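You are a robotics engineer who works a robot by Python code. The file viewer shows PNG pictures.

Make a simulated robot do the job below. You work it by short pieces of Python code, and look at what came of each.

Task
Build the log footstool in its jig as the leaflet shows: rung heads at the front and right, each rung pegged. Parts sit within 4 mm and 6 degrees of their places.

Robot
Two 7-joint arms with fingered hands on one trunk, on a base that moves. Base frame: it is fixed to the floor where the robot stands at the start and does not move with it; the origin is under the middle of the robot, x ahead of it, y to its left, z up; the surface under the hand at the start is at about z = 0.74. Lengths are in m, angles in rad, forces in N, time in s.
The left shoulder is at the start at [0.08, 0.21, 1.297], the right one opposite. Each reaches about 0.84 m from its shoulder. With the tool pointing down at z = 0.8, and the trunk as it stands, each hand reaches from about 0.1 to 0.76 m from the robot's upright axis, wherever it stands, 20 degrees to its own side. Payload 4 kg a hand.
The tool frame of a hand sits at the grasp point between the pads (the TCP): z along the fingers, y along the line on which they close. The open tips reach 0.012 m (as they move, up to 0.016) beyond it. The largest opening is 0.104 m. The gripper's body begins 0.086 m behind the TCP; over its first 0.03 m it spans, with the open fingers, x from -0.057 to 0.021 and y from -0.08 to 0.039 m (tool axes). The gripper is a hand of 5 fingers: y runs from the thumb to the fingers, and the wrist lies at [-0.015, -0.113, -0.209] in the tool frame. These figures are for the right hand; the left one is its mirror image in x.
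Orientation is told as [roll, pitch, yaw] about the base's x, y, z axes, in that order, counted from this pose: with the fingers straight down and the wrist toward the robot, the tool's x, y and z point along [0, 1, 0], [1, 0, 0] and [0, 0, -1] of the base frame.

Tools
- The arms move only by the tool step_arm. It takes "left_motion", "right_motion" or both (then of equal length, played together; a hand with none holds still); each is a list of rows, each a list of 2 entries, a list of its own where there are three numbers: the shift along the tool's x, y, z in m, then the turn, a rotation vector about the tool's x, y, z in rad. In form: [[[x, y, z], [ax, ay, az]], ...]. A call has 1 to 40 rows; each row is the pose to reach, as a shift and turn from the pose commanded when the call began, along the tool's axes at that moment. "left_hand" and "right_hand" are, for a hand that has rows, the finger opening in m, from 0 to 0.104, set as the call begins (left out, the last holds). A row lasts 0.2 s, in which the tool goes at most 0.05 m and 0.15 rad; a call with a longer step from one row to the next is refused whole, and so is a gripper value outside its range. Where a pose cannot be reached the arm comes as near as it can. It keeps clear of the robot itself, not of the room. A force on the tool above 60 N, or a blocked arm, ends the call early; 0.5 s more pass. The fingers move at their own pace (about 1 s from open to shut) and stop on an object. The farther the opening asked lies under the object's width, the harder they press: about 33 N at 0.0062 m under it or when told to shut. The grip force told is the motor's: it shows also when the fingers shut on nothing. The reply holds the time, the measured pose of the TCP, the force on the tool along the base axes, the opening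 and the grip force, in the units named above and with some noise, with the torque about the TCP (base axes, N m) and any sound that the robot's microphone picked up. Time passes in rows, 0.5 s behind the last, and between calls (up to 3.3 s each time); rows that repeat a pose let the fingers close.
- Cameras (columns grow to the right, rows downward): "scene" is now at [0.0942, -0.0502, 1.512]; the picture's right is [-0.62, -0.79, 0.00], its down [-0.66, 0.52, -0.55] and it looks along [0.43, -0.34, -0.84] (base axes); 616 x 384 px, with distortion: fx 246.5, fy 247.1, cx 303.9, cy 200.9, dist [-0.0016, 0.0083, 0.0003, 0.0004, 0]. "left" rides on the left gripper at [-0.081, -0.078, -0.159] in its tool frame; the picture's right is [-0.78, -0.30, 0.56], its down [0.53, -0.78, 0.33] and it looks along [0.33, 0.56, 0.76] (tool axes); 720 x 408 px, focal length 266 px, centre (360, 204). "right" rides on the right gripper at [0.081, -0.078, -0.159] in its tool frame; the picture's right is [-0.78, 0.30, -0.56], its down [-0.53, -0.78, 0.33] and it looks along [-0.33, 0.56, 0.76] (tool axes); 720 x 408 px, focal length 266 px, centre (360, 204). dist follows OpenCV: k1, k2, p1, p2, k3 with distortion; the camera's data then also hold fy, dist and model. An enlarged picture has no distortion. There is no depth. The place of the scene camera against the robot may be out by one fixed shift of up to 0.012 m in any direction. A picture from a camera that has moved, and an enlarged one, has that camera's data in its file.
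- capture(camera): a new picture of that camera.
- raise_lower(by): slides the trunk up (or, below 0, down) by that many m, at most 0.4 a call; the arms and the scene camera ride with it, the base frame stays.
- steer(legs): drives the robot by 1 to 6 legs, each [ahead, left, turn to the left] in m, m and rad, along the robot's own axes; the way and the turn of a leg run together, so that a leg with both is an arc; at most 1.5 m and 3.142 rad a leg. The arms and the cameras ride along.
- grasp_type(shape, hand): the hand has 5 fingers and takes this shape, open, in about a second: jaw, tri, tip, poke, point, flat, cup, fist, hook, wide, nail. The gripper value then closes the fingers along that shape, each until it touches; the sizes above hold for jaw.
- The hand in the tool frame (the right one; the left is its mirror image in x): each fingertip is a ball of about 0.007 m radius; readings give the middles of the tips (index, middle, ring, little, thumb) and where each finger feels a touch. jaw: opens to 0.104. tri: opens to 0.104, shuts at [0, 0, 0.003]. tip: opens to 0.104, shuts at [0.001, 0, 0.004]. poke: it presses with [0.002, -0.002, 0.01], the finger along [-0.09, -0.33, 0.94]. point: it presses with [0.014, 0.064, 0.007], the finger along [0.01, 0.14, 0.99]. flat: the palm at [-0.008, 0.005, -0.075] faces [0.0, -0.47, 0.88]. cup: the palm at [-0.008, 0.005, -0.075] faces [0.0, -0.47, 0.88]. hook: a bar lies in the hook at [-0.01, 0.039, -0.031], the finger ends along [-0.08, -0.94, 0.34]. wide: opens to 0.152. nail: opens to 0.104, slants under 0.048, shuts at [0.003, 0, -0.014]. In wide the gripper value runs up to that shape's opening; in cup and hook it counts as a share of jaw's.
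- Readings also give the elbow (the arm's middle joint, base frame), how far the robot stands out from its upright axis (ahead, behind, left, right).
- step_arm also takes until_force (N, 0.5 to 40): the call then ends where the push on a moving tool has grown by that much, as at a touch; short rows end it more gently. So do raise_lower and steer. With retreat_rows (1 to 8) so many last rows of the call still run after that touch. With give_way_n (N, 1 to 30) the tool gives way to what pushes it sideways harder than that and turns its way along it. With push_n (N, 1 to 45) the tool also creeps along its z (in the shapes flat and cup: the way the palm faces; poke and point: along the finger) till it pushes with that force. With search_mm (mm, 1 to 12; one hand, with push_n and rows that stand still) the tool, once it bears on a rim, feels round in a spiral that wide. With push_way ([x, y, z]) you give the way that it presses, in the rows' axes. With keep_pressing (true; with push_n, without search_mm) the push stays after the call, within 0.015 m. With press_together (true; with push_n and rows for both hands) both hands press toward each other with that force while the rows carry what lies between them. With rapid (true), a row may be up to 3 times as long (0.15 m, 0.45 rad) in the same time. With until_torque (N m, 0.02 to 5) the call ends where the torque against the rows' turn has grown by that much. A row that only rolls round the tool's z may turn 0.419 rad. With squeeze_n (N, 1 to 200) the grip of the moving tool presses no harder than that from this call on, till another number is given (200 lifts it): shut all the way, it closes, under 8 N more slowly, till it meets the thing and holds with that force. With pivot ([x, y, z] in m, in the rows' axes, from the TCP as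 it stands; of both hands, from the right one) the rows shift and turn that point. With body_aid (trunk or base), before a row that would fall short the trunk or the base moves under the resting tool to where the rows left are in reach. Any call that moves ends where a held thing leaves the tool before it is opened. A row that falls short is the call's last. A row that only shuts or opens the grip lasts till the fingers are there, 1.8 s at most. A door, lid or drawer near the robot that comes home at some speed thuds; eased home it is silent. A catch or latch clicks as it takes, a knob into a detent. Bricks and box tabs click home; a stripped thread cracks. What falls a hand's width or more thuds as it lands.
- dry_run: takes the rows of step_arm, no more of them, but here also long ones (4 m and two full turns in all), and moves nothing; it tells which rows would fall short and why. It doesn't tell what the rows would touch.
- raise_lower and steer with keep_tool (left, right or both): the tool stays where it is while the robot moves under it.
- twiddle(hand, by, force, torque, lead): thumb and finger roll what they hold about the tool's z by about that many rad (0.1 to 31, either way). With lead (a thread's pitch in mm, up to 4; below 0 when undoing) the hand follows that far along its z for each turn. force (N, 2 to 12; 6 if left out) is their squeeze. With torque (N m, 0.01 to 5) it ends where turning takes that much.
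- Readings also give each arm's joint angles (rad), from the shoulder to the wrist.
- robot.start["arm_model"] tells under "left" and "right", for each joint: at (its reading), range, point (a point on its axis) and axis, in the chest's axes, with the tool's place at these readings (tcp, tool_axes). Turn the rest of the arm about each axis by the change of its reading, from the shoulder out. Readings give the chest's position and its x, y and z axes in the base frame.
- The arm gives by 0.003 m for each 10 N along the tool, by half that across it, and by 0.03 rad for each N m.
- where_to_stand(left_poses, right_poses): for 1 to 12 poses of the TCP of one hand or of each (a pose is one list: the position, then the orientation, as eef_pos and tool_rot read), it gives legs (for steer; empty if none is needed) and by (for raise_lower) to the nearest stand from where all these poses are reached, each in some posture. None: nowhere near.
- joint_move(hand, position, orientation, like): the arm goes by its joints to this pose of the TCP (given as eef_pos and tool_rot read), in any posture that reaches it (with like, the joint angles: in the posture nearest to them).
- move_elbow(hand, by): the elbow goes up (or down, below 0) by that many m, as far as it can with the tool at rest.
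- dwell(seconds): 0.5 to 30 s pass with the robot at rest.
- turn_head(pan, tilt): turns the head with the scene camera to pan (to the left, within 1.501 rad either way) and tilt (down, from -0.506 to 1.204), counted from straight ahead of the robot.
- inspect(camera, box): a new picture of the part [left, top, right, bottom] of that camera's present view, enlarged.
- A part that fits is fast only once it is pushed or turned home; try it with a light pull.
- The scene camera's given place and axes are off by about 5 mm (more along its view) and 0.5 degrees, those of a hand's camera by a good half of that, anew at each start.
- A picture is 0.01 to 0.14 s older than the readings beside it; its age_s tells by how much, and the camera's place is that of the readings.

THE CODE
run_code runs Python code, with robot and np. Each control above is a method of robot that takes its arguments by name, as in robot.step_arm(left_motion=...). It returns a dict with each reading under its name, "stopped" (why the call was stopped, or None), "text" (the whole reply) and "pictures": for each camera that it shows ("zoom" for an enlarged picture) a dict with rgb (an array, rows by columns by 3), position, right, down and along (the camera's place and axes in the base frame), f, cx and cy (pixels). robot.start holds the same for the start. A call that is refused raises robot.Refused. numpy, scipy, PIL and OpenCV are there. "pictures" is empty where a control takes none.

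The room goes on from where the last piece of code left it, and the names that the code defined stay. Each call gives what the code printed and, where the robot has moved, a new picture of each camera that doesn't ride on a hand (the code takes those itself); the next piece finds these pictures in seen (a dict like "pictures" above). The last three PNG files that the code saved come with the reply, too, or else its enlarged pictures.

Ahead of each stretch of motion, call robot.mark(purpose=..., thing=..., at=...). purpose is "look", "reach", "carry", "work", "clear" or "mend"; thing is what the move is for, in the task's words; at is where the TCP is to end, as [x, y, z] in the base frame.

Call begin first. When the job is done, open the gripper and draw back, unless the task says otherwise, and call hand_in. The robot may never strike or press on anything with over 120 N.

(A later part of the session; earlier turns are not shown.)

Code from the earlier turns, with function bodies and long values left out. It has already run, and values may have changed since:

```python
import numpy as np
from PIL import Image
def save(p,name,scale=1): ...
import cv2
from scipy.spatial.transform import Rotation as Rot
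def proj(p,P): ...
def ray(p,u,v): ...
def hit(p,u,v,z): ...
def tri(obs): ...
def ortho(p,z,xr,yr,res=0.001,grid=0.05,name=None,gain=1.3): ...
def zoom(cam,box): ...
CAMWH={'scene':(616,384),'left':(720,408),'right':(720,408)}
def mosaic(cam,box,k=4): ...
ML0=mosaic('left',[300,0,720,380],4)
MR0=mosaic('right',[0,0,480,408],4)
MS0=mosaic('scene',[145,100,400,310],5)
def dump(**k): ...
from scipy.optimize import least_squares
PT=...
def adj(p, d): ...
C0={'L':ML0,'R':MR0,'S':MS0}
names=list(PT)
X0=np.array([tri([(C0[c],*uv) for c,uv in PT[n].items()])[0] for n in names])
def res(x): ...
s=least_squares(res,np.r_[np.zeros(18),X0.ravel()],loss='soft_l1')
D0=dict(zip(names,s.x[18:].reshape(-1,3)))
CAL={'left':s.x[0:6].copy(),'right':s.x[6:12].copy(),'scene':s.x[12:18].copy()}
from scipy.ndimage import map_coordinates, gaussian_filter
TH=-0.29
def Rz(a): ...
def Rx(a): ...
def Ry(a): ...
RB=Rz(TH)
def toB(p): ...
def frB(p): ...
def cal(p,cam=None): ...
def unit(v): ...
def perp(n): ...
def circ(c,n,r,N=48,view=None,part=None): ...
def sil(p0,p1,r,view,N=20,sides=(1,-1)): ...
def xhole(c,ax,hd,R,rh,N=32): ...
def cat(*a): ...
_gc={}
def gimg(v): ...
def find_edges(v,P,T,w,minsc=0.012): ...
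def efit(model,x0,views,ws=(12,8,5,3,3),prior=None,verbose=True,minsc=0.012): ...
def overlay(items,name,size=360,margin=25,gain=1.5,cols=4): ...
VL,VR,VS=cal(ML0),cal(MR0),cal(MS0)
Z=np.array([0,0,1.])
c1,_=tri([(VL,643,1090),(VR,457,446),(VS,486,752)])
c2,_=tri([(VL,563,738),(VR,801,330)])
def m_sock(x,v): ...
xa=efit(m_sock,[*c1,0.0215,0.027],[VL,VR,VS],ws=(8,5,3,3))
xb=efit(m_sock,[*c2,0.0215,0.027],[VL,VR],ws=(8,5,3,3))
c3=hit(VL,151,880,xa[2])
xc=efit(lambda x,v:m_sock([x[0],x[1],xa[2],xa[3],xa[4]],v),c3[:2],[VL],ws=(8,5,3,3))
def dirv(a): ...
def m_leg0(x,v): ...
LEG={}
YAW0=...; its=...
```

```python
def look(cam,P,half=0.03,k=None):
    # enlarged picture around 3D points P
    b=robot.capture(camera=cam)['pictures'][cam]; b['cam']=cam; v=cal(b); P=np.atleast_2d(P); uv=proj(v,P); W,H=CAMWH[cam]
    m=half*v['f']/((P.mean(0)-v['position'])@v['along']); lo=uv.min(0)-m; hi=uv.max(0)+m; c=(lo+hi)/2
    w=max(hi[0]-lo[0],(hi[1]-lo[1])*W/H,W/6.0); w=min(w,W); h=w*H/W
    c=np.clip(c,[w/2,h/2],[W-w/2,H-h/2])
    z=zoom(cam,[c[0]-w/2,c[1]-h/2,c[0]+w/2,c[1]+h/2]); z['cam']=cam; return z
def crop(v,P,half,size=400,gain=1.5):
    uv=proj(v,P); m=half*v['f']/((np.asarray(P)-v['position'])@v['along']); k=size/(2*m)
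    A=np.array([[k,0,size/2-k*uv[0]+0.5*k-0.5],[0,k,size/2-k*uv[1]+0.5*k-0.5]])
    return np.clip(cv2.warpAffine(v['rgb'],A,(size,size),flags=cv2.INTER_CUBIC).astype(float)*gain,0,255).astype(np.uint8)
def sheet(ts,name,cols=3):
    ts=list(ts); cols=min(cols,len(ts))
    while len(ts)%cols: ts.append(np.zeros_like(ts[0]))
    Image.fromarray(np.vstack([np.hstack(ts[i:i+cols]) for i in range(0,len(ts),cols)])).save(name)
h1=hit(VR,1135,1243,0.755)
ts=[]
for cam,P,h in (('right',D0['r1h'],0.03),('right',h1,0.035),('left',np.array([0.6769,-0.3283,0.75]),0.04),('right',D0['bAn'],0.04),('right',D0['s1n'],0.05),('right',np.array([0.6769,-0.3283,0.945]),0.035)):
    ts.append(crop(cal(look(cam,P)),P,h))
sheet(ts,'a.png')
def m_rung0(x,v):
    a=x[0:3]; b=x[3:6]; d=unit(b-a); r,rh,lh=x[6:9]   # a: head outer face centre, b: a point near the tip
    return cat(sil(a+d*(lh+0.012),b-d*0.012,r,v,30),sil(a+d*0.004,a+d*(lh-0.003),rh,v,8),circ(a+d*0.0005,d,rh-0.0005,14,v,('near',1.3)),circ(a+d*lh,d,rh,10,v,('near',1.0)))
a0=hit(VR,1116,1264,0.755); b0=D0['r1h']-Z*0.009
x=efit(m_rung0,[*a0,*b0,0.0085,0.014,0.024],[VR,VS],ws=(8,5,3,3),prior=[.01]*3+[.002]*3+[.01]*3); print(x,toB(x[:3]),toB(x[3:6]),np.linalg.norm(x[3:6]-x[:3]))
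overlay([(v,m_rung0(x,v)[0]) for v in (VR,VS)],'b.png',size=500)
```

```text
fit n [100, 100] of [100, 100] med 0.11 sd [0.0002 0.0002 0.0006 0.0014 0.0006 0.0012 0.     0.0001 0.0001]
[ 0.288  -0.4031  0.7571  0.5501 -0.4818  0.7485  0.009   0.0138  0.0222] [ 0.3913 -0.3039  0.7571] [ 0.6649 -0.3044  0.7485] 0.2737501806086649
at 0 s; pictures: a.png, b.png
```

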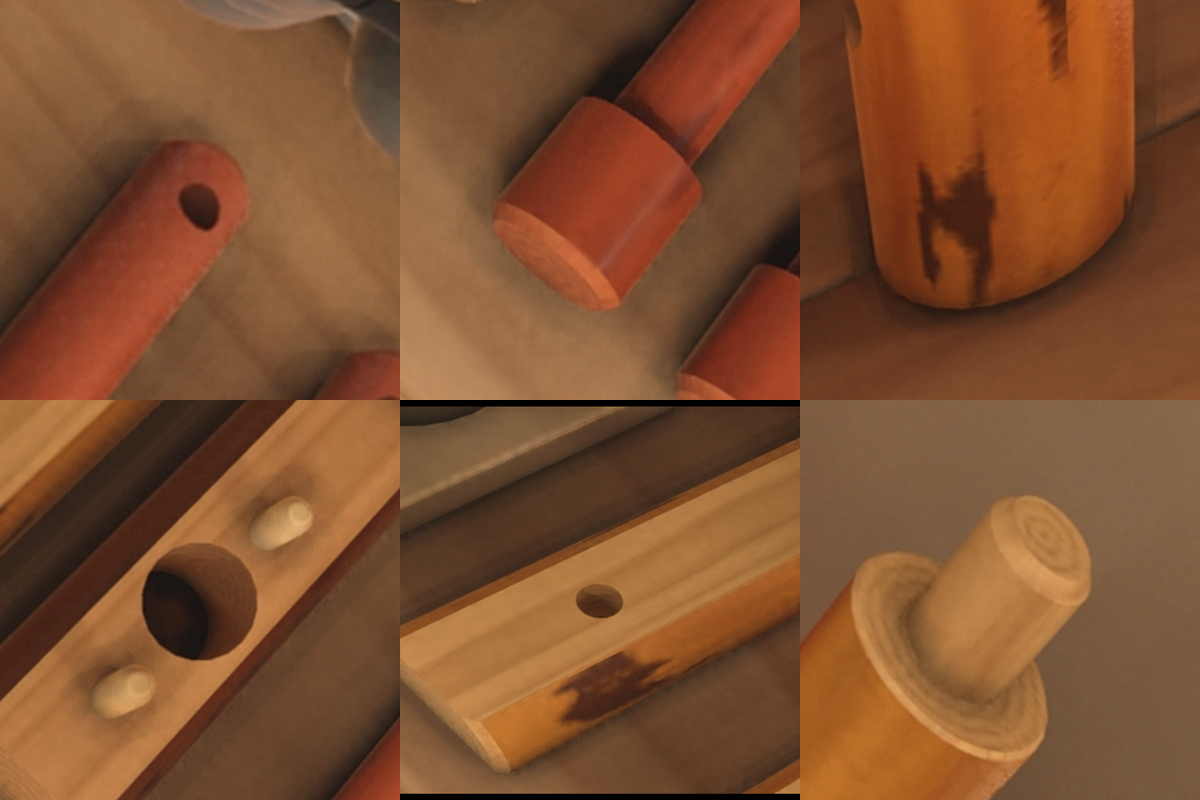

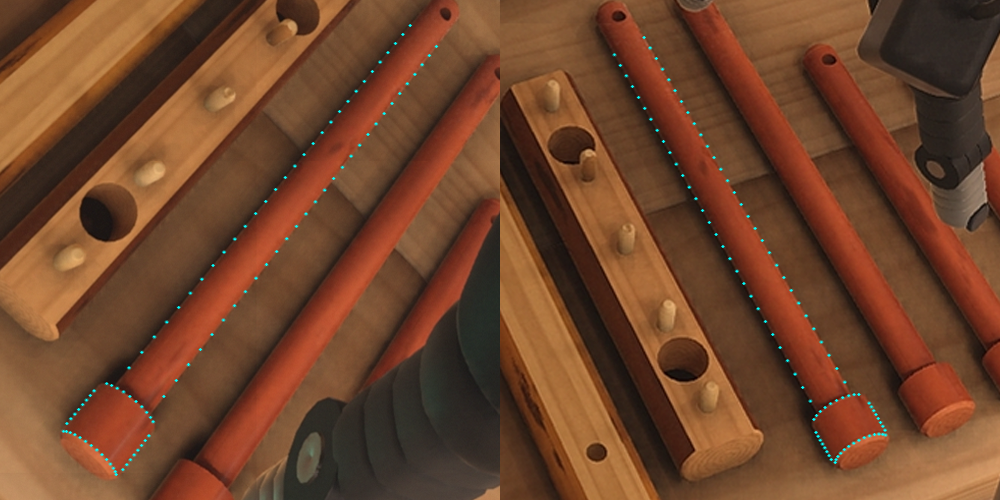

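```python
AM=robot.start['arm_model']
R0T=np.array([[0,1,0],[1,0,0],[0,0,-1.]]).T   # columns: tool axes at zero orientation
def rpy2R(r): return Rot.from_euler('xyz',r).as_matrix()@R0T
def R2rpy(R): return Rot.from_matrix(R@R0T.T).as_euler('xyz')
def rod(a,t):
    K=np.array([[0,-a[2],a[1]],[a[2],0,-a[0]],[-a[1],a[0],0]]); return np.eye(3)+np.sin(t)*K+(1-np.cos(t))*K@K
KM={h:dict(at=np.array(AM[h]['at']),rg=np.array(AM[h]['range']),pt=np.array(AM[h]['point']),ax=np.array([unit(a) for a in AM[h]['axis']]),tcp=np.array(AM[h]['tcp']),R=Rot.from_matrix(np.array(AM[h]['tool_axes']).T).as_matrix()) for h in ('left','right')}
def fk(h,q):
    m=KM[h]; R=np.eye(3); t=np.zeros(3); pts=[];axs=[]
    for i in range(7):
        pts.append(R@m['pt'][i]+t); axs.append(R@m['ax'][i])
        Ri=rod(m['ax'][i],q[i]-m['at'][i]); t=t+R@(m['pt'][i]-Ri@m['pt'][i]); R=R@Ri
    return R@m['tcp']+t,R@m['R'],np.array(pts),np.array(axs)
def ik(h,p,R,q0,it=60,qref=None):
    m=KM[h]; q=np.array(q0,float); lo,hi=m['rg'][:,0]+0.02,m['rg'][:,1]-0.02
    for k in range(it):
        P,Rq,pts,axs=fk(h,q); e=np.r_[p-P,0.25*Rot.from_matrix(R@Rq.T).as_rotvec()]
        if np.linalg.norm(e)<2e-4 and k>0: break
        J=np.vstack([np.cross(axs,P-pts).T,0.25*axs.T]); 
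        w=np.ones(7)
        for _ in range(2):
            Jw=J*w; dq=w*(Jw.T@np.linalg.solve(Jw@Jw.T+1e-4*np.eye(6),e))
            w=np.where(((q<=lo+1e-6)&(dq<0))|((q>=hi-1e-6)&(dq>0)),0,w)
        q=np.clip(q+dq*min(1,0.4/(np.abs(dq).max()+1e-9)),lo,hi)
    return q,np.linalg.norm(e)
for h in ('left','right'):
    P,R,pts,axs=fk(h,np.zeros(7)); print(h,P,'\n',R,'\n',pts,'\n',axs)
print(robot.start['text'][:200])
# look at own trunk and base from the hand cameras
print('base front corners',hit(VL,1065,1432,0.28),hit(VR,430,1170,0.28),hit(VR,475,1490,0.28),hit(VR,40,1012,0.28))
print(tri([(VL,1095,1458),(VR,430,1172)]))
```

```text
left [ 0.0441  0.1954 -0.8354] 
 [[ 0.0001  0.7996 -0.6005]
 [ 1.     -0.0007 -0.0007]
 [-0.0009 -0.6005 -0.7996]] 
 [[ 0.0778  0.2113  0.07  ]
 [ 0.0779  0.2112  0.    ]
 [ 0.0781  0.2111 -0.09  ]
 [ 0.0584  0.211  -0.3   ]
 [ 0.0786  0.2108 -0.3959]
 [ 0.079   0.2106 -0.6   ]
 [ 0.0791  0.2106 -0.67  ]] 
 [[-0.0016  0.0009  1.    ]
 [-0.0001 -1.      0.0009]
 [-0.0017  0.0009  1.    ]
 [-0.     -1.      0.0009]
 [-0.0018  0.0009  1.    ]
 [-0.0001 -1.      0.0009]
 [-0.0017  0.0009  1.    ]]
right [ 0.0442 -0.1945 -0.8349] 
 [[-0.0002  0.7997 -0.6004]
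 [ 1.     -0.0004 -0.0008]
 [-0.0008 -0.6004 -0.7997]] 
 [[ 0.0778 -0.2087  0.0704]
 [ 0.0779 -0.2088  0.0004]
 [ 0.078  -0.2089 -0.0896]
 [ 0.0585 -0.2091 -0.2996]
 [ 0.0786 -0.2091 -0.3955]
 [ 0.0791 -0.2093 -0.5995]
 [ 0.0792 -0.2094 -0.6695]] 
 [[ 0.0016 -0.0009 -1.    ]
 [-0.     -1.      0.0009]
 [ 0.0018 -0.0009 -1.    ]
 [ 0.     -1.      0.0009]
 [ 0.0017 -0.0008 -1.    ]
 [ 0.0001 -1.      0.0008]
 [ 0.0017 -0.0008 -1.    ]]
time_s: 0.0
left_eef_pos: [0.4251, -0.0504, 0.9926]
left_tool_rot: [0.001, 0.001, 0.001]
left_wrist_force: [-0.7, -0.2, 0.0]
left_moment: [0.01, 0.03, 0.0]
left_gripper_width: 0.1038
left_grasp_force:
base front corners [ 0.2681 -0.1076  0.28  ] [ 0.243  -0.1208  0.28  ] [ 0.1044 -0.2485  0.28  ] [0.2468 0.0799 0.28  ]
(array([ 0.2438, -0.111 ,  0.2096]), array([0.0015, 0.0015]))
at 0 s; pictures: none, as the robot has not moved
```

```python
RT0=np.array([[0,0.7997,-0.6004],[1,0,0],[0,-0.6004,-0.7997]]); RT0=Rot.from_matrix(RT0).as_matrix()
SG={'left':1,'right':-1}
EO=np.array([-0.02,0,-0.3]); FO=np.array([0.02,0,-0.3])
PSI=np.linspace(-np.pi,np.pi,72,endpoint=False)
def wrist_tool(h): return np.array([0.015*SG[h],-0.113,-0.209])
def RBt(yaw=0,pitch=0,roll=0): return Rz(yaw)@Ry(pitch)@Rx(roll)@R0T   # in bench axes
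def allik(h,p,R,st):
    # p,R in bench frame; st=(u,v,heading,shoulder z). returns q[N,7], elbow[N,3], margin[N]
    s=SG[h]; Rr=Rz(st[2]); o=np.array([st[0],st[1],st[3]]); S=np.array([0.078,0.21*s,0])
    Wb=np.asarray(p)+R@wrist_tool(h); W=Rr.T@(Wb-o); Rt=Rr.T@R; d=W-S; D=np.linalg.norm(d); l=np.linalg.norm(EO)
    if D>2*l-0.004: return None
    q4=2*np.arccos(D/(2*l))-2*np.arctan(0.02/0.3)
    w0=EO+Ry(-q4)@FO; n=d/D; n0=unit(w0); e0=unit(EO-(EO@n0)*n0); F0=np.stack([n0,e0,np.cross(n0,e0)],1)
    a=unit(-Z+(Z@n)*n); b=np.cross(n,a)*s   # psi>0: elbow outward
    e=np.outer(np.cos(PSI),a)+np.outer(np.sin(PSI),b); F=np.stack([np.tile(n,(len(PSI),1)),e,np.cross(n,e)],2); Ru=F@F0.T
    Rw=np.swapaxes(Ru@Ry(-q4),1,2)@(Rt@RT0.T); rg=KM[h]['rg']; wrap=lambda x:(x+np.pi)%(2*np.pi)-np.pi
    def dec(M):
        E=Rot.from_matrix(M).as_euler('ZYZ'); A=np.stack([s*E[:,0],-E[:,1],s*E[:,2]],1); B=np.stack([wrap(s*E[:,0]+np.pi),E[:,1],wrap(s*E[:,2]+np.pi)],1); return A,B
    def best(A,B,r):
        ma=np.minimum(A-r[:,0],r[:,1]-A).min(1); mb=np.minimum(B-r[:,0],r[:,1]-B).min(1); return A,B,ma,mb
    A,B,ma,mb=best(*dec(Ru),rg[:3]); qs=B; ms=mb
    qs=np.where(((mb<0.05)&(ma>mb))[:,None],A,B); ms=np.where((mb<0.05)&(ma>mb),ma,mb)
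    A,B,ma,mb=best(*dec(Rw),rg[4:]); qw=A; mw=ma
    q=np.c_[qs,np.full(len(PSI),q4),qw]; mg=np.minimum(np.minimum(ms,mw),rg[3,1]-q4)
    El=(S+Ru@EO)@Rr.T+o
    return q,El,mg,Wb
import warnings; warnings.filterwarnings('ignore')
st0=(0,0,-TH,1.297)
q,El,mg,W=allik('left',toB(robot.start['left_eef_pos']),RB.T@R0T,st0); i=np.argmin(np.linalg.norm(El-toB(robot.start['left_elbow']),axis=1)); print(PSI[i],q[i],mg[i])
q,El,mg,W=allik('right',toB(robot.start['right_eef_pos']),RB.T@R0T,st0); i=np.argmin(np.linalg.norm(El-toB(robot.start['right_elbow']),axis=1)); print(PSI[i],q[i],mg[i])
def rep(name,h,p,ypr,st,zs=(1.15,1.25,1.35,1.45)):
    out=name.ljust(16)+h[0]
    for z in zs:
        r=allik(h,p,RBt(*ypr),(*st[:3],z))
        if r is None: out+=' |'+'far'.center(20); continue
        m=r[2].copy(); m[(PSI<-0.3)|(PSI>1.7)]=-9; ok=m>0.1
        out+=' |'+(('%.2f q4=%.1f %4.1f..%.1f'%(m.max(),r[0][0,3],PSI[ok].min(),PSI[ok].max())) if ok.any() else 'lim %.2f'%m.max()).center(20)
    print(out)
hp=np.pi/2
KEY=[('leg1',"left",(0.7686,0.144,0.912),(0,0,0)),('leg2','left',(0.7807,0.0325,0.912),(0.3,0,0)),('leg2','right',(0.7807,0.0325,0.912),(0.9,0,0)),('leg3','right',(0.7425,-0.121,0.912),(0,0,0)),('leg4','right',(0.67,-0.4675,0.912),(0,0,0)),
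('FL','left',(0.431,0.254,0.98),(0,0,0)),('FL-1','left',(0.431,0.254,0.98),(-1.03,0,0)),('FR','right',(0.431,0.055,0.98),(0,0,0)),('BR','right',(0.562,0.055,0.98),(0,0,0)),
('rung1 -90','right',(0.402,-0.304,0.755),(-hp,0,0)),('rung2 -90','right',(0.402,-0.35,0.755),(-hp,0,0)),('rung4 -90','right',(0.402,-0.44,0.755),(-hp,0,0)),('rung4 +90','right',(0.402,-0.44,0.755),(hp,0,0)),
('long start','right',(0.431,-0.25,0.83),(0,0,0)),('long end','right',(0.431,0.02,0.83),(0,0,0)),('long endB','right',(0.562,0.02,0.83),(0,0,0)),
('peg pick','left',(0.80,0.26,0.80),(0,0,-0.4)),('peg pick far','left',(0.845,0.22,0.80),(0,0,-0.4)),('peg FL','left',(0.431,0.286,0.86),(0,0,-0.4)),('peg BL','left',(0.562,0.286,0.86),(0,0,-0.4)),
('bpeg L','left',(0.594,0.254,0.91),(-hp,0,-0.4)),('bpeg R','left',(0.594,0.055,0.91),(-hp,0,-0.4)),('bpeg R','right',(0.594,0.055,0.91),(hp,0,0.4)),
('bearB','left',(0.64,0.153,0.757),(0,0.35,0)),('slat4','right',(0.6955,0.117,0.753),(0,0.3,0)),('slat5','right',(0.52,-0.55,0.753),(hp,-0.25,0))]
for k in KEY: rep(*k,(0.13,0.02,0))
```

```text
0.08726646259971638 [-0.6456  0.4252 -0.2048  1.7565 -0.3889 -1.7116  0.7045] 0.2955343342434804
0.0 [ 0.912   0.1707  0.      2.2949  0.5427 -1.9756 -0.5683] 0.03152191130021831
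leg1            l |0.78 q4=1.3 -0.3..1.7 |0.97 q4=1.2 -0.3..1.7 |1.14 q4=1.0 -0.3..1.7 |1.41 q4=0.6 -0.3..1.7
leg2            l |0.65 q4=1.0 -0.3..1.7 |0.82 q4=0.9 -0.3..1.7 |1.04 q4=0.6 -0.3..1.7 |        far         
leg2            r |0.86 q4=0.9 -0.3..1.7 |1.03 q4=0.7 -0.3..1.7 |1.18 q4=0.4 -0.3..1.7 |        far         
leg3            r |0.76 q4=1.4 -0.3..1.7 |0.94 q4=1.3 -0.3..1.7 |1.09 q4=1.1 -0.3..1.7 |1.36 q4=0.8 -0.3..1.7
leg4            r |0.67 q4=1.3 -0.3..1.7 |0.77 q4=1.2 -0.3..1.7 |0.95 q4=1.0 -0.3..1.7 |1.19 q4=0.6 -0.3..1.7
FL              l |     lim -0.03       |     lim -0.00       |0.23 q4=2.3 -0.3..1.5 |0.55 q4=2.0 -0.3..1.5
FL-1            l |0.32 q4=2.2  0.7..1.6 |0.33 q4=2.2  0.5..1.7 |0.50 q4=2.1  0.1..1.7 |0.67 q4=1.8 -0.2..1.7
FR              r |      lim 0.09       |0.24 q4=2.1 -0.2..1.7 |0.48 q4=2.0 -0.3..1.7 |0.77 q4=1.7 -0.3..1.7
BR              r |0.37 q4=1.8  1.2..1.7 |0.51 q4=1.8 -0.3..1.7 |0.62 q4=1.7 -0.3..1.7 |0.83 q4=1.4 -0.3..1.7
rung1 -90       r |0.39 q4=2.1 -0.3..1.7 |0.66 q4=1.8 -0.3..1.5 |0.85 q4=1.4 -0.3..1.2 |1.00 q4=0.9 -0.3..1.6
rung2 -90       r |0.46 q4=2.1 -0.3..1.7 |0.76 q4=1.8 -0.3..1.6 |0.89 q4=1.4 -0.3..1.3 |1.06 q4=0.9 -0.3..1.6
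rung4 -90       r |0.57 q4=2.0 -0.3..1.7 |0.86 q4=1.7 -0.3..1.7 |1.01 q4=1.3 -0.3..1.7 |1.23 q4=0.8 -0.3..1.7
rung4 +90       r |0.15 q4=1.3  1.0..1.7 |0.25 q4=1.0  0.5..1.7 |0.49 q4=0.5 -0.3..1.7 |        far         
long start      r |0.14 q4=2.4 -0.3..1.1 |0.41 q4=2.2 -0.3..1.3 |0.65 q4=1.8 -0.3..1.7 |0.76 q4=1.4 -0.3..1.7
long end        r |0.35 q4=2.2 -0.3..1.7 |0.63 q4=1.9 -0.3..1.7 |0.92 q4=1.6 -0.3..1.7 |1.03 q4=1.2 -0.3..1.7
long endB       r |0.61 q4=1.8 -0.3..1.7 |0.74 q4=1.7 -0.3..1.7 |1.01 q4=1.4 -0.3..1.7 |1.29 q4=1.0 -0.3..1.7
peg pick        l |1.14 q4=0.9 -0.3..1.7 |1.28 q4=0.6 -0.3..1.7 |        far          |        far         
peg pick far    l |1.13 q4=0.7 -0.3..1.7 |1.16 q4=0.2 -0.3..1.7 |        far          |        far         
peg FL          l |0.28 q4=2.3  0.1..1.1 |0.51 q4=2.1 -0.3..1.3 |0.79 q4=1.7 -0.3..1.7 |0.91 q4=1.3 -0.3..1.7
peg BL          l |0.47 q4=2.0 -0.3..1.7 |0.58 q4=1.8 -0.3..1.7 |0.85 q4=1.5 -0.3..1.7 |1.09 q4=1.1 -0.3..1.7
bpeg L          l |0.38 q4=1.0  1.0..1.7 |0.48 q4=0.9  0.8..1.7 |0.53 q4=0.6  0.1..1.7 |        far         
bpeg R          l |0.61 q4=1.1  0.5..1.7 |0.71 q4=1.0  0.2..1.7 |0.76 q4=0.7 -0.3..1.7 |        far         
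bpeg R          r |0.68 q4=1.0  0.3..1.7 |0.74 q4=0.9 -0.3..1.7 |0.80 q4=0.6 -0.3..1.7 |        far         
bearB           l |0.81 q4=1.4 -0.3..1.7 |0.92 q4=1.2 -0.3..1.7 |1.15 q4=0.8 -0.3..1.7 |        far         
slat4           r |0.88 q4=0.7 -0.3..1.7 |1.10 q4=0.2 -0.3..1.7 |        far          |        far         
slat5           r |        far          |        far          |        far          |        far
at 0 s; pictures: none, as the robot has not moved
```

```python
from scipy.spatial.transform import Slerp
S=dict(robot.start); HIST=[]
def upd(r,show=True,hands=None):
    global S
    S={**S,**{k:v for k,v in r.items() if k!='pictures'}}; HIST.append({k:v for k,v in r.items() if k!='pictures'})
    if show:
        known=set(robot.start.keys())
        ex={k:v for k,v in r.items() if k not in known}
        print('t=%.1f'%S['time_s'],'stopped:',r.get('stopped'),ex if ex else '')
        for h in (hands or ('left','right')):
            p,R=pose(h); e=Rot.from_matrix(R@R0T.T).as_euler('ZYX')
            print('  ',h[0],p,'ypr',np.round(e,3),'F',np.round(toB(S[h+'_wrist_force']),1),'M',np.round(toB(S[h+'_moment']),2),'w',S[h+'_gripper_width'],'g',S[h+'_grasp_force'],'elb',np.round(toB(S[h+'_elbow']),2))
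    return r
def pose(h): return toB(S[h+'_eef_pos']),RB.T@rpy2R(S[h+'_tool_rot'])
def stance():
    x,y,a=S['robot x, y, heading']; b=toB([x,y,0]); return (b[0],b[1],a-TH,S['chest position'][2])
def mark(purpose,thing,p): robot.mark(purpose=purpose,thing=thing,at=[float(x) for x in frB(p)])
def drive(u,v,hd,**k):
    s=stance(); d=np.array([u-s[0],v-s[1],0]); t=hd-s[2]; b=Rz(-(s[2]+t/2))@d
    if abs(t)>1e-3: b*= (t/2)/np.sin(t/2)
    r=upd(robot.steer(legs=[[float(b[0]),float(b[1]),float(t)]],**k)); print('stance',np.array(stance())); return r
mark('reach','legs',(0.535,-0.04,0.99))
r=drive(0.11,0.01,0.0)
r=upd(robot.turn_head(pan=-0.1,tilt=0.95))
print(r['text'])
```

```text
t=2.0 stopped: None 
   l [ 0.5342 -0.0442  0.9929] ypr [-0.003  0.002  0.   ] F [-0.6  0.2  0. ] M [ 0.01 -0.01  0.05] w 0.1038 g 0.1 elb [0.27 0.15 1.02]
   r [ 0.4242 -0.3494  1.0355] ypr [-0.003  0.001  0.001] F [ 0.4 -0.3 -0.4] M [-0.01 -0.02 -0.01] w 0.1036 g 0.1 elb [ 0.21 -0.22  1.  ]
stance [ 0.112   0.006  -0.002   1.2965]
t=3.3 stopped: None 
   l [ 0.534  -0.0441  0.9928] ypr [-0.003  0.002  0.   ] F [ 0.8 -0.8  0.1] M [-0.01 -0.   -0.02] w 0.1038 g 0.1 elb [0.27 0.15 1.02]
   r [ 0.424  -0.3493  1.0355] ypr [-0.004  0.001  0.001] F [-0.1  0.4  0.3] M [ 0.03  0.01 -0.03] w 0.1036 g 0.0 elb [ 0.21 -0.22  1.  ]
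time_s: 3.3
left_eef_pos: [0.4991, -0.195, 0.9928]
left_tool_rot: [0.0, 0.002, -0.293]
left_wrist_force: [0.5, -1.0, 0.1]
left_moment: [-0.01, 0.0, -0.02]
left_gripper_width: 0.1038
left_grasp_force: 0.1
left_shape: jaw
left_fingertips: [[-0.0063, 0.0573, 0.0028], [0.0114, 0.0597, 0.0045], [0.0278, 0.0599, 0.0001], [0.0432, 0.0567, -0.0187], [0.0, -0.0589, 0.0011]]
left_joint angles: [-0.675, 0.419, -0.176, 1.77, -0.405, -1.717, 0.696]
left_elbow: [0.3055, 0.0692, 1.0155]
right_eef_pos: [0.3064, -0.456, 1.0355]
right_tool_rot: [0.001, 0.001, -0.294]
right_wrist_force: [0.0, 0.4, 0.3]
right_moment: [0.03, 0.0, -0.03]
right_gripper_width: 0.1036
right_grasp_force: 0.0
right_shape: jaw
right_fingertips: [[0.0063, 0.0578, 0.0035], [-0.0115, 0.0589, 0.0042], [-0.0276, 0.0588, -0.0004], [-0.0433, 0.0568, -0.0195], [0.0001, -0.0592, 0.0016]]
right_joint angles: [0.763, 0.168, 0.169, 2.307, 0.531, -1.998, -0.593]
right_elbow: [0.1418, -0.275, 0.9982]
trunk travel left (down, up): [-0.672, 0.168]
robot x, y, heading: [0.109, -0.0263, -0.292]
stands out: [0.501, 0.27, 0.3, 0.419]
chest position: [0.1091, -0.0251, 1.2965]
chest axes: [[0.9571, -0.2898, -0.0016], [0.2898, 0.9571, 0.0009], [0.0013, -0.0014, 1.0]]
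head pan, tilt: [-0.101, 0.949]
at 3 s; pictures: scene
```

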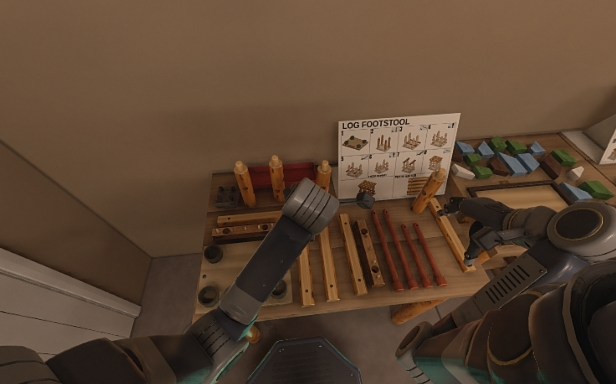

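```python
def snap(cam,box=None,k=4):
    M=mosaic(cam,box,k); h=cam if cam!='scene' else None
    M['S']=dict(S); return M
mark('reach','legs',pose('left')[0])
r=upd(robot.grasp_type(shape='tri',hand='left'),False); print(r['left_fingertips'],r['left_gripper_width'])
mark('reach','legs',pose('right')[0])
r=upd(robot.grasp_type(shape='tri',hand='right')); print(r['right_fingertips'],r['right_gripper_width'])
ML1=snap('left',[300,0,720,408],4); MR1=snap('right',[0,0,480,408],4); MS1=snap('scene',[190,140,490,320],5)
dump(ML1=ML1,MR1=MR1,MS1=MS1)
save(ML1,'a.png',0.5); save(MR1,'b.png',0.5); save(MS1,'c.png',0.9)
```

```text
[[-0.0081, 0.0584, 0.0028], [0.0094, 0.0597, 0.0033], [0.0265, -0.0085, -0.0499], [0.0368, -0.0097, -0.0563], [-0.0009, -0.0598, 0.0018]] 0.102
t=5.1 stopped: None 
   l [ 0.534  -0.0442  0.9928] ypr [-0.003  0.002  0.   ] F [ 0.2  0.3 -0.8] M [ 0.02 -0.   -0.03] w 0.102 g 0.1 elb [0.27 0.15 1.02]
   r [ 0.424  -0.3493  1.0355] ypr [-0.004  0.001  0.001] F [0.2 0.5 0.8] M [0.05 0.   0.02] w 0.1023 g 0.0 elb [ 0.21 -0.22  1.  ]
[[0.0076, 0.0584, 0.0029], [-0.0084, 0.0598, 0.004], [-0.0253, -0.008, -0.0503], [-0.0361, -0.0082, -0.0552], [0.0, -0.06, 0.0019]] 0.1023
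at 5 s; pictures: scene, a.png, b.png, c.png
```

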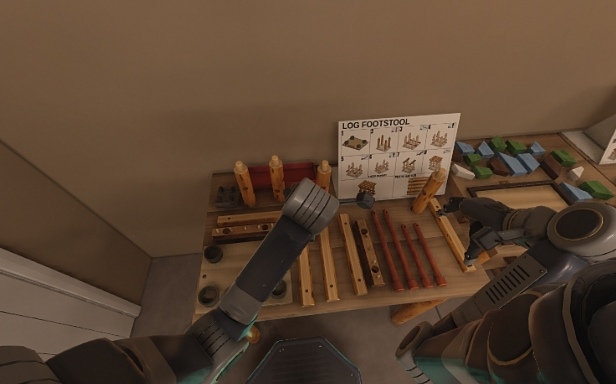

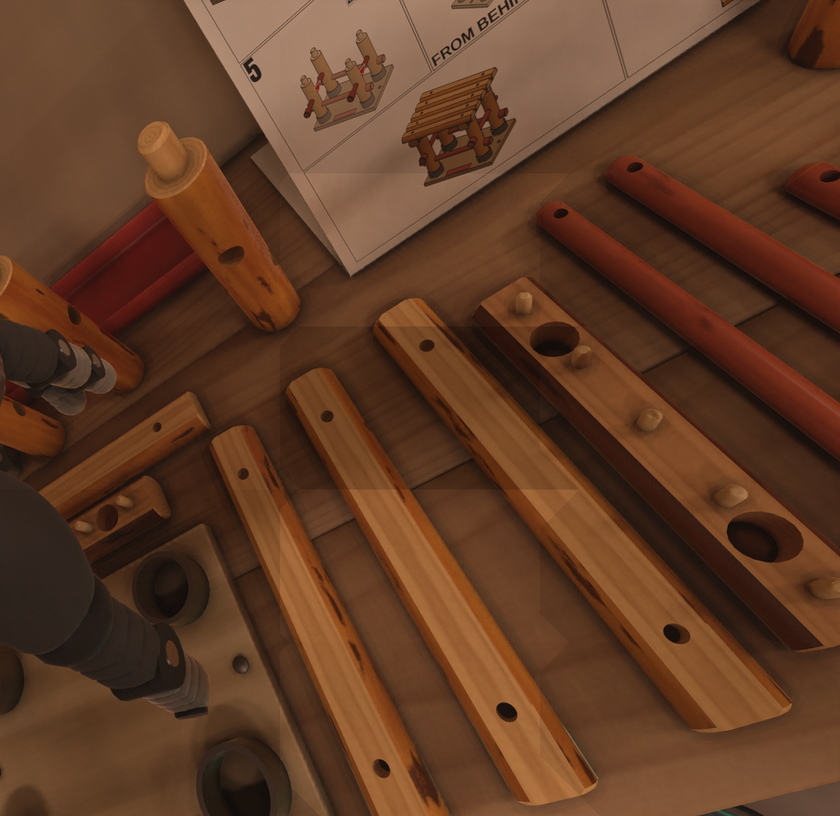

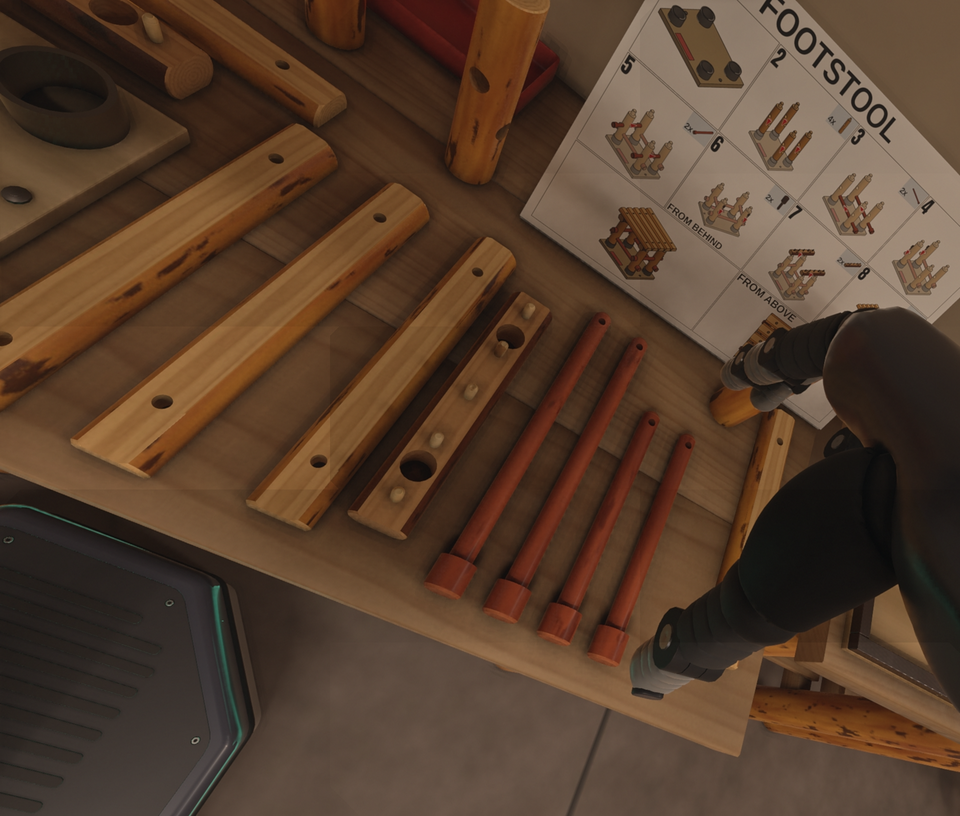

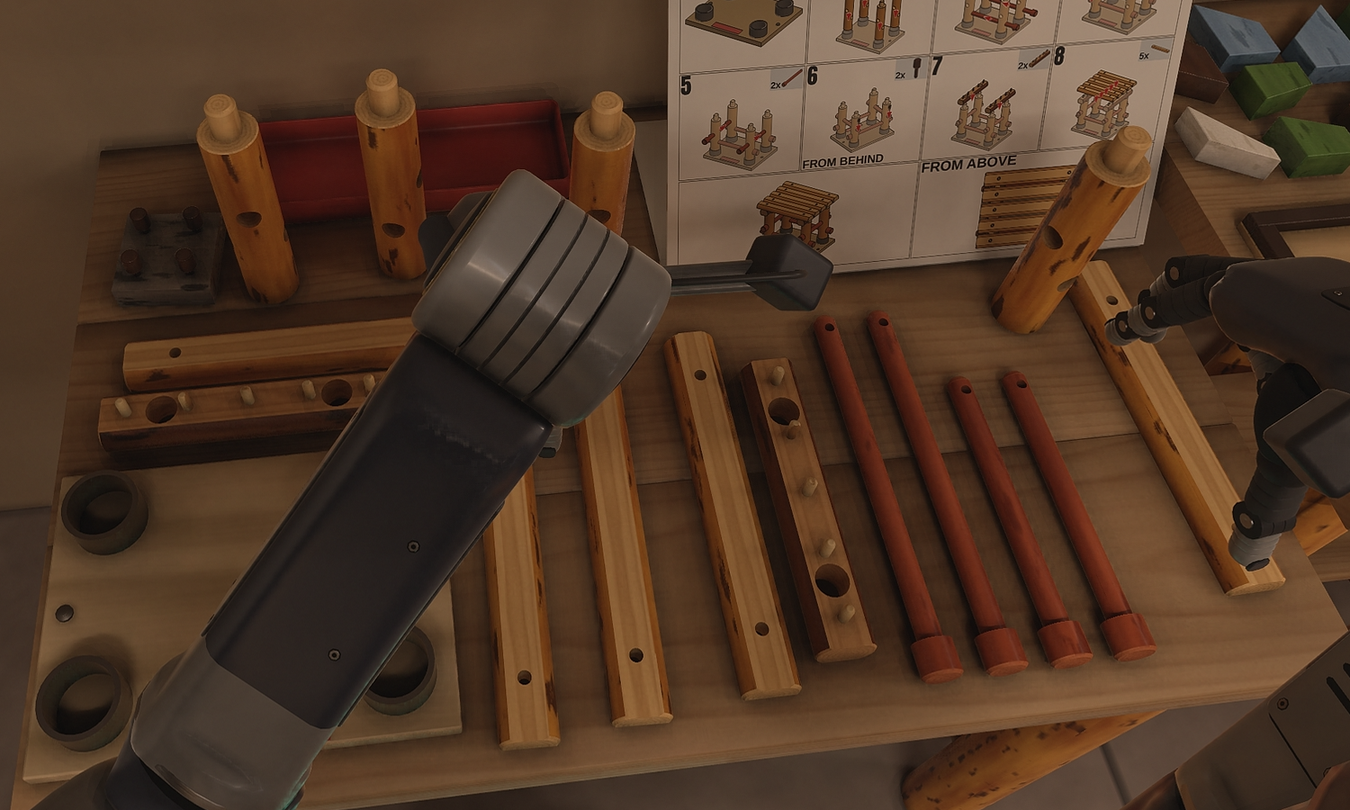

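```python
def viewB(p):
    q=dict(p)
    for k in ('position','right','down','along'): q[k]=toB(p[k])
    return q
CAL['shift']=np.zeros(3)
def cal(p,C=None,d=None):
    C=C or CAL; q=adj(viewB(p),C[p['cam']])
    if p['cam']=='scene': q['position']=q['position']+Rz(p['S']['robot x, y, heading'][2]-TH)@C['shift']
    d=p.get('d') if d is None else d
    if d is not None: q=adj(q,d)
    return q
for M in (ML0,MR0,MS0): M['S']=dict(robot.start)
LM={}
for k in ['s1f','s1n','s2f','s2n','s3f','s3n','s4r','s4l']: LM[k]=dict(c=toB(D0[k]),r=[0.0043])
for k in ['bBr','bAf','bAn']: LM[k]=dict(c=toB(D0[k]),r=[0.0113])
for k,c in (('FR',(0.4314,0.0549)),('BR',(0.5623,0.0554)),('BL',(0.5618,0.2536)),('FL',(0.4309,0.2531))): LM[k]=dict(c=np.array([*c,0.7857]),r=[0.0222,0.0262])
v=cal(MS1)
LM['bBl']=dict(c=hit(v,161/.9,409/.9,0.774),r=[0.0113]); LM['s5f']=dict(c=hit(v,1112/.9,300/.9,0.764),r=[0.0043]); LM['s5n']=dict(c=hit(cal(MR0),1601,1474,0.764),r=[0.0043])
def obs_lm(v,L,w0=10):
    uv0=proj(v,L['c']); h,w=v['rgb'].shape[:2]
    if not(0<uv0[0]<w and 0<uv0[1]<h): return None
    P,T=cat(*[circ(L['c'],Z,r,36) for r in L['r']]); U=proj(v,P); rad=np.linalg.norm(U-uv0,axis=1).mean()
    t=proj(v,P+T*1e-4)-U; t/=np.linalg.norm(t,axis=1)[:,None]; n=np.stack([-t[:,1],t[:,0]],1); G=gimg(v)
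    g=np.arange(-w0,w0+1); sh=np.stack(np.meshgrid(g,g),-1).reshape(-1,2).astype(float)
    q=U[None]+sh[:,None]; smp=lambda q: np.stack([map_coordinates(G[...,c],[q[...,1]-.5,q[...,0]-.5],order=1,mode='nearest') for c in range(3)],-1)
    sc=np.sqrt(np.linalg.norm(smp(q+n)-smp(q-n),axis=-1)).mean(1); d=sh[sc.argmax()]
    for w_ in (3,2,2):
        v2=dict(v); v2['cx']=v['cx']+d[0]; v2['cy']=v['cy']+d[1]
        e,nn,ok=find_edges(v2,P,T,w_,0.02)
        if ok.sum()<0.55*len(P): return None
        sg=np.sign(((U-uv0)*nn).sum(1))
        f=lambda x:(((U+x[:2]-e)*nn).sum(1)+x[2]*sg)[ok]
        s=least_squares(f,[*d,0],loss='cauchy',f_scale=0.5); d=s.x[:2]
    inl=(np.abs(s.fun)<0.6).sum()/len(P)
    if inl<(0.6 if len(L['r'])>1 else 0.75) or abs(s.x[2])>1.5: return None
    return uv0+d,inl,s.x[2]/rad*np.mean(L['r'])
VIEWS=[]
def addview(M,keys=None,w0=10,verbose=True):
    v=cal(M); O={}
    for k in (keys or [k for k in LM if not LM[k].get('gone')]):
        o=obs_lm(v,LM[k],w0)
        if o is not None: O[k]=o[0]
    M['obs']=O
    if not any(M is m for m in VIEWS): VIEWS.append(M)
    if verbose: print(M['cam'],{k:tuple(np.round(O[k]-proj(v,LM[k]['c']),1).tolist()) for k in O})
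for M in (ML0,MR0,MS0,ML1,MR1,MS1): addview(M,w0=12)
```

```text
left {'s1f': (0.0, 0.8), 's2f': (0.3, 0.2), 's4r': (0.1, 0.7), 's4l': (-0.1, 0.0), 'bBr': (0.6, 0.5), 'FR': (-0.2, 0.1), 'BR': (0.0, 0.1), 'BL': (0.1, -0.0)}
right {'s1f': (-0.2, 0.7), 's2f': (0.3, 0.7), 's2n': (0.2, 1.4), 's3f': (0.0, 0.7), 's4r': (-0.4, 0.6), 'bBr': (0.0, 1.1), 'bAf': (0.6, 0.0), 'bAn': (0.2, 0.6), 'FR': (-0.2, 0.1), 'BR': (0.1, -0.1), 's5n': (0.7, 0.5)}
scene {'s1f': (0.2, 0.8), 's1n': (0.1, 0.7), 's2f': (0.2, 0.5), 's2n': (0.6, 0.6), 's3f': (0.2, 0.6), 's3n': (0.1, 0.3), 's4r': (0.1, 1.0), 'bAf': (-0.3, 0.1), 'bAn': (0.1, 0.1), 'FR': (0.3, 0.1), 'BL': (-0.1, 0.4)}
left {'s1f': (2.9, -2.6), 's2f': (2.9, -2.9), 's3f': (2.9, -2.0), 's4r': (2.8, -2.2), 'bBr': (3.3, -3.1), 'BR': (2.9, -3.5)}
right {'s1f': (7.9, 2.0), 's2f': (7.5, 1.8), 's3f': (6.0, 1.9), 's3n': (8.4, 0.5), 's4r': (7.5, 2.4), 'BR': (10.2, 0.6), 's5f': (2.6, 1.6)}
scene {'s1n': (2.4, -0.2), 's2n': (2.9, -0.1), 's3f': (2.0, 0.2), 's3n': (2.3, -0.6), 's4l': (1.9, 0.6), 'bBr': (2.3, 0.6), 'bAf': (1.6, -0.6), 'bAn': (2.4, -0.5), 'BL': (2.7, 0.2), 'FL': (3.1, -0.0), 'bBl': (0.4, 0.7), 's5f': (0.1, 0.4)}
at 5 s; pictures: none, as the robot has not moved
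```

```python
for k in LM:
    if k[0]=='s': LM[k]['r']=[0.0046]
    if k[0]=='b': LM[k]['r']=[0.0118]
for M in (ML1,): 
    v=cal(M); print([ (k,np.round(o[2],5),round(o[1],2)) for k in LM for o in [obs_lm(v,LM[k],12)] if o is not None])
for M in VIEWS: addview(M,w0=14,verbose=False); print(M['cam'],list(M['obs']))
def BA(views=None,sig_t=0.0004,sig_r=0.001,fixlm=(),verbose=True):
    views=views or VIEWS
    keys=[k for k in LM if sum(k in M['obs'] for M in views)>=1]; nk=len(keys); ix={k:i for i,k in enumerate(keys)}
    X0=np.array([LM[k]['c'] for k in keys])
    def unpack(x): return dict(left=x[0:6],right=x[6:12],scene=x[12:18],shift=x[18:21]),x[21:21+3*nk].reshape(-1,3),x[21+3*nk:].reshape(-1,6)
    groups=[[k for k in keys if k[0]==g and LM[k].get('flat',True)] for g in 'sb']+[[k for k in ('FR','BR','BL','FL') if k in ix]]
    def rs(x):
        C,X,Dv=unpack(x); r=[]
        for M,d in zip(views,Dv):
            if not M['obs']: continue
            ks=list(M['obs']); v=cal(M,C,d); r.append(((proj(v,X[[ix[k] for k in ks]])-np.array([M['obs'][k] for k in ks]))/0.35).ravel())
        r+=[C['left'][:3]/0.002,C['left'][3:]/0.0035,C['right'][:3]/0.002,C['right'][3:]/0.0035,C['scene'][:3]/0.004,C['scene'][3:]/0.006,C['shift']/0.007]
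        r+=[(Dv[:,:3]/sig_t).ravel(),(Dv[:,3:]/sig_r).ravel(),((X-X0)/0.02).ravel()]
        for g in groups:
            if g: z=X[[ix[k] for k in g],2]; r.append((z-z.mean())/0.00015)
        return np.concatenate(r)
    x0=np.r_[CAL['left'],CAL['right'],CAL['scene'],CAL['shift'],X0.ravel(),np.concatenate([M.get('d',np.zeros(6)) for M in views])]
    s=least_squares(rs,x0,loss='soft_l1',x_scale=0.001,max_nfev=25); C,X,Dv=unpack(s.x)
    sd=np.sqrt(np.diag(np.linalg.inv(s.jac.T@s.jac)))
    for k in C: CAL[k]=C[k].copy()
    for k in keys: LM[k]['c']=X[ix[k]].copy()
    for M,d in zip(views,Dv): M['d']=d.copy()
    if verbose:
        for k,i in (('left',0),('right',6),('scene',12),('shift',18)): print(k,CAL[k],'+-',sd[i:i+len(CAL[k])])
        print('cost',s.cost,'n',len(s.fun),'max',np.abs(s.fun).max()); print('view d (mm,mrad) rms',np.sqrt((Dv**2).mean(0))*1000,'max',np.abs(Dv).max(0)*1000)
        print({k:tuple(np.round(LM[k]['c'],4).tolist()) for k in keys if k in('FR','BR','BL','FL','s1f','bAf')},'+-',sd[21+3*ix['BR']:24+3*ix['BR']])
BA()
print([M['d']*1000 for M in VIEWS])
```

```text
[('s1f', np.float64(-0.00011), np.float64(0.78)), ('s1n', np.float64(-8e-05), np.float64(0.81)), ('s2f', np.float64(-9e-05), np.float64(0.81)), ('s2n', np.float64(-9e-05), np.float64(0.75)), ('s3f', np.float64(-9e-05), np.float64(0.92)), ('s3n', np.float64(-5e-05), np.float64(0.78)), ('bBr', np.float64(-0.00023), np.float64(0.83)), ('BR', np.float64(-0.0), np.float64(0.81))]
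left ['s1f', 's1n', 's2f', 's2n', 's3f', 's4r', 's4l', 'bBr', 'FR', 'BR', 'BL']
right ['s1f', 's1n', 's2f', 's2n', 's3f', 'bBr', 'bAf', 'bAn', 'FR', 'BR', 's5n']
scene ['s1f', 's1n', 's2f', 's2n', 's3f', 's3n', 's4r', 'bAf', 'bAn', 'FR', 'BL']
left ['s1f', 's1n', 's2f', 's2n', 's3f', 's3n', 'bBr', 'BR']
right ['s1f', 's2f', 's2n', 's4r', 'bAf', 'bAn', 'BR', 's5f']
scene ['s1n', 's2n', 's3f', 's3n', 's4l', 'bBr', 'bAf', 'bAn', 'BL', 'FL', 'bBl', 's5f']
left [ 0.0017 -0.0008  0.0003 -0.0063 -0.0019 -0.0021] +- [0.0018 0.0014 0.0016 0.0022 0.0017 0.0023]
right [ 0.0001  0.0005 -0.0046 -0.0018 -0.0019  0.0025] +- [0.0013 0.0014 0.0018 0.0019 0.0018 0.0023]
scene [-0.0018  0.0071 -0.0028 -0.0009  0.004   0.002 ] +- [0.0019 0.0036 0.004  0.0019 0.0021 0.0024]
shift [-0.0046  0.0037 -0.0003] +- [0.0023 0.0025 0.005 ]
cost 9.756216171582539 n 251 max 2.2824479485275826
view d (mm,mrad) rms [0.2152 0.035  0.1245 0.1377 0.1564 0.5714] max [0.3572 0.0583 0.1726 0.2371 0.2282 1.021 ]
{'s1f': (0.6181, -0.0328, 0.7596), 'bAf': (0.589, -0.245, 0.7696), 'FR': (0.4307, 0.0564, 0.7825), 'BR': (0.5629, 0.0568, 0.7825), 'BL': (0.5624, 0.2571, 0.7825), 'FL': (0.4303, 0.2567, 0.7825)} +- [0.0021 0.0022 0.0024]
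[array([ 0.1263, -0.0053,  0.1726, -0.0661, -0.2282,  0.3572]), array([ 0.3572,  0.0459, -0.1214, -0.2371,  0.0694,  1.021 ]), array([-0.0604,  0.0583,  0.0807, -0.0817, -0.0835, -0.1334]), array([-0.0705, -0.023 , -0.1695, -0.1827,  0.0889, -0.5517]), array([-0.3517, -0.0276,  0.0442,  0.0995, -0.2076, -0.6565]), array([ 0.0438, -0.0228, -0.1063,  0.0566,  0.1787,  0.1883])]
at 5 s; pictures: none, as the robot has not moved
```

```python
LD=dict(R=0.0219,lo=0.1185,up=0.074,bot=0.19,rh=0.0094,rt=0.0115,top=0.028)
def legframe(x): 
    Rm=Rot.from_rotvec([x[3],x[4],0]).as_matrix()@Rz(x[5]); return np.array(x[:3],float),Rm
def make_leg(x0,views,holes=True,shoulder=True,zr=(0.005,0.18),foot=False,free=False):
    c0,R0=legframe(x0); vis={}
    for v in views:
        e=v['position']-c0; e=unit(e-(e@R0[:,2])*R0[:,2]); vis[id(v)]=[(k,i,np.sign(R0[:,i]@e)) for k,i in (('up',0),('lo',1)) if abs(R0[:,i]@e)>0.4]
    def m(x,v):
        c,Rm=legframe(x); a=Rm[:,2]; D=dict(LD)
        if free: D.update(R=x[6],lo=x[7],up=x[8],rh=x[9],rt=x[10])
        parts=[sil(c-a*zr[1],c-a*zr[0],D['R'],v,36)]
        if shoulder: parts+=[circ(c,a,D['R']-0.0003,20,v,('near',1.9)),sil(c+a*0.004,c+a*0.022,D['rt'],v,6),circ(c,a,D['rt'],8,v,('near',1.2))]
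        if foot: parts.append(circ(c-a*(D['bot']-0.003),a,D['R'],14,v,('near',1.2)))
        if holes:
            for k,i,sg in vis[id(v)]: parts.append(xhole(c-a*D[k],a,Rm[:,i]*sg,D['R'],D['rh']))
        return cat(*parts)
    return m
V={n:cal(M) for n,M in dict(L0=ML0,R0=MR0,S0=MS0,L1=ML1,R1=MR1,S1=MS1).items()}
LEGS={}; its=[]
t4,_=tri([(V['S0'],1094,82),(V['S1'],1134/.9,139/.9)]); u4=hit(V['S1'],1052/.9,238/.9,0.855); print(t4,u4)
init={'l1':([0.771,0.146,0.929,0,0,0.075],['L0','S0','R0','S1']),'l2':([0.783,0.033,0.929,0,0,1.334],['L0','R0','S0','S1']),'l3':([0.745,-0.122,0.929,0,0,-0.145],['L0','R0','S0','L1','R1']),
      'l4':([t4[0],t4[1],0.929,0,0,np.arctan2(t4[1]-u4[1],t4[0]-u4[0])],['S1','S0'])}
for n,(x0,vn) in init.items():
    vs=[V[k] for k in vn]; fr=n=='l2'
    m=make_leg(x0,vs,free=fr); pr=[.01,.01,.01,1e-5,1e-5,1]
    if fr: x0=x0+[LD[k] for k in ('R','lo','up','rh','rt')]; pr+=[.003]*5
    x=efit(m,x0,vs,ws=(12,8,5,3,3),prior=pr); print(n,x); LEGS[n]=x[:6]
    its+=[(vs[0],m(x,vs[0])[0])]
overlay(its,'a.png',size=300)
```

```text
[ 0.6735 -0.472   0.9547] [ 0.6668 -0.452   0.855 ]
  fit n [123, 135, 56, 128] of [144, 144, 176, 144] med 0.28 sd [0.0002 0.0001 0.0001 0.     0.     0.0036]
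l1 [ 0.7714  0.1463  0.9281 -0.     -0.      0.0734]
  fit n [116, 138, 141, 137] of [144, 176, 144, 144] med 0.15 sd [0.0001 0.     0.0001 0.     0.     0.0029 0.     0.0001 0.0001 0.     0.0001]
l2 [ 0.7835  0.0336  0.9286  0.     -0.      1.3291  0.022   0.1187  0.0739  0.0093  0.0106]
  fit n [65, 134, 136, 109, 132] of [144, 144, 144, 144, 176] med 0.38 sd [0.0001 0.     0.0001 0.     0.     0.0023]
l3 [ 0.7448 -0.1214  0.9285  0.     -0.     -0.1475]
  fit n [156, 88] of [176, 176] med 0.31 sd [0.0005 0.0005 0.0006 0.     0.     0.0066]
l4 [ 0.6747 -0.4728  0.9277  0.     -0.     -1.2406]
at 5 s; pictures: a.png
```

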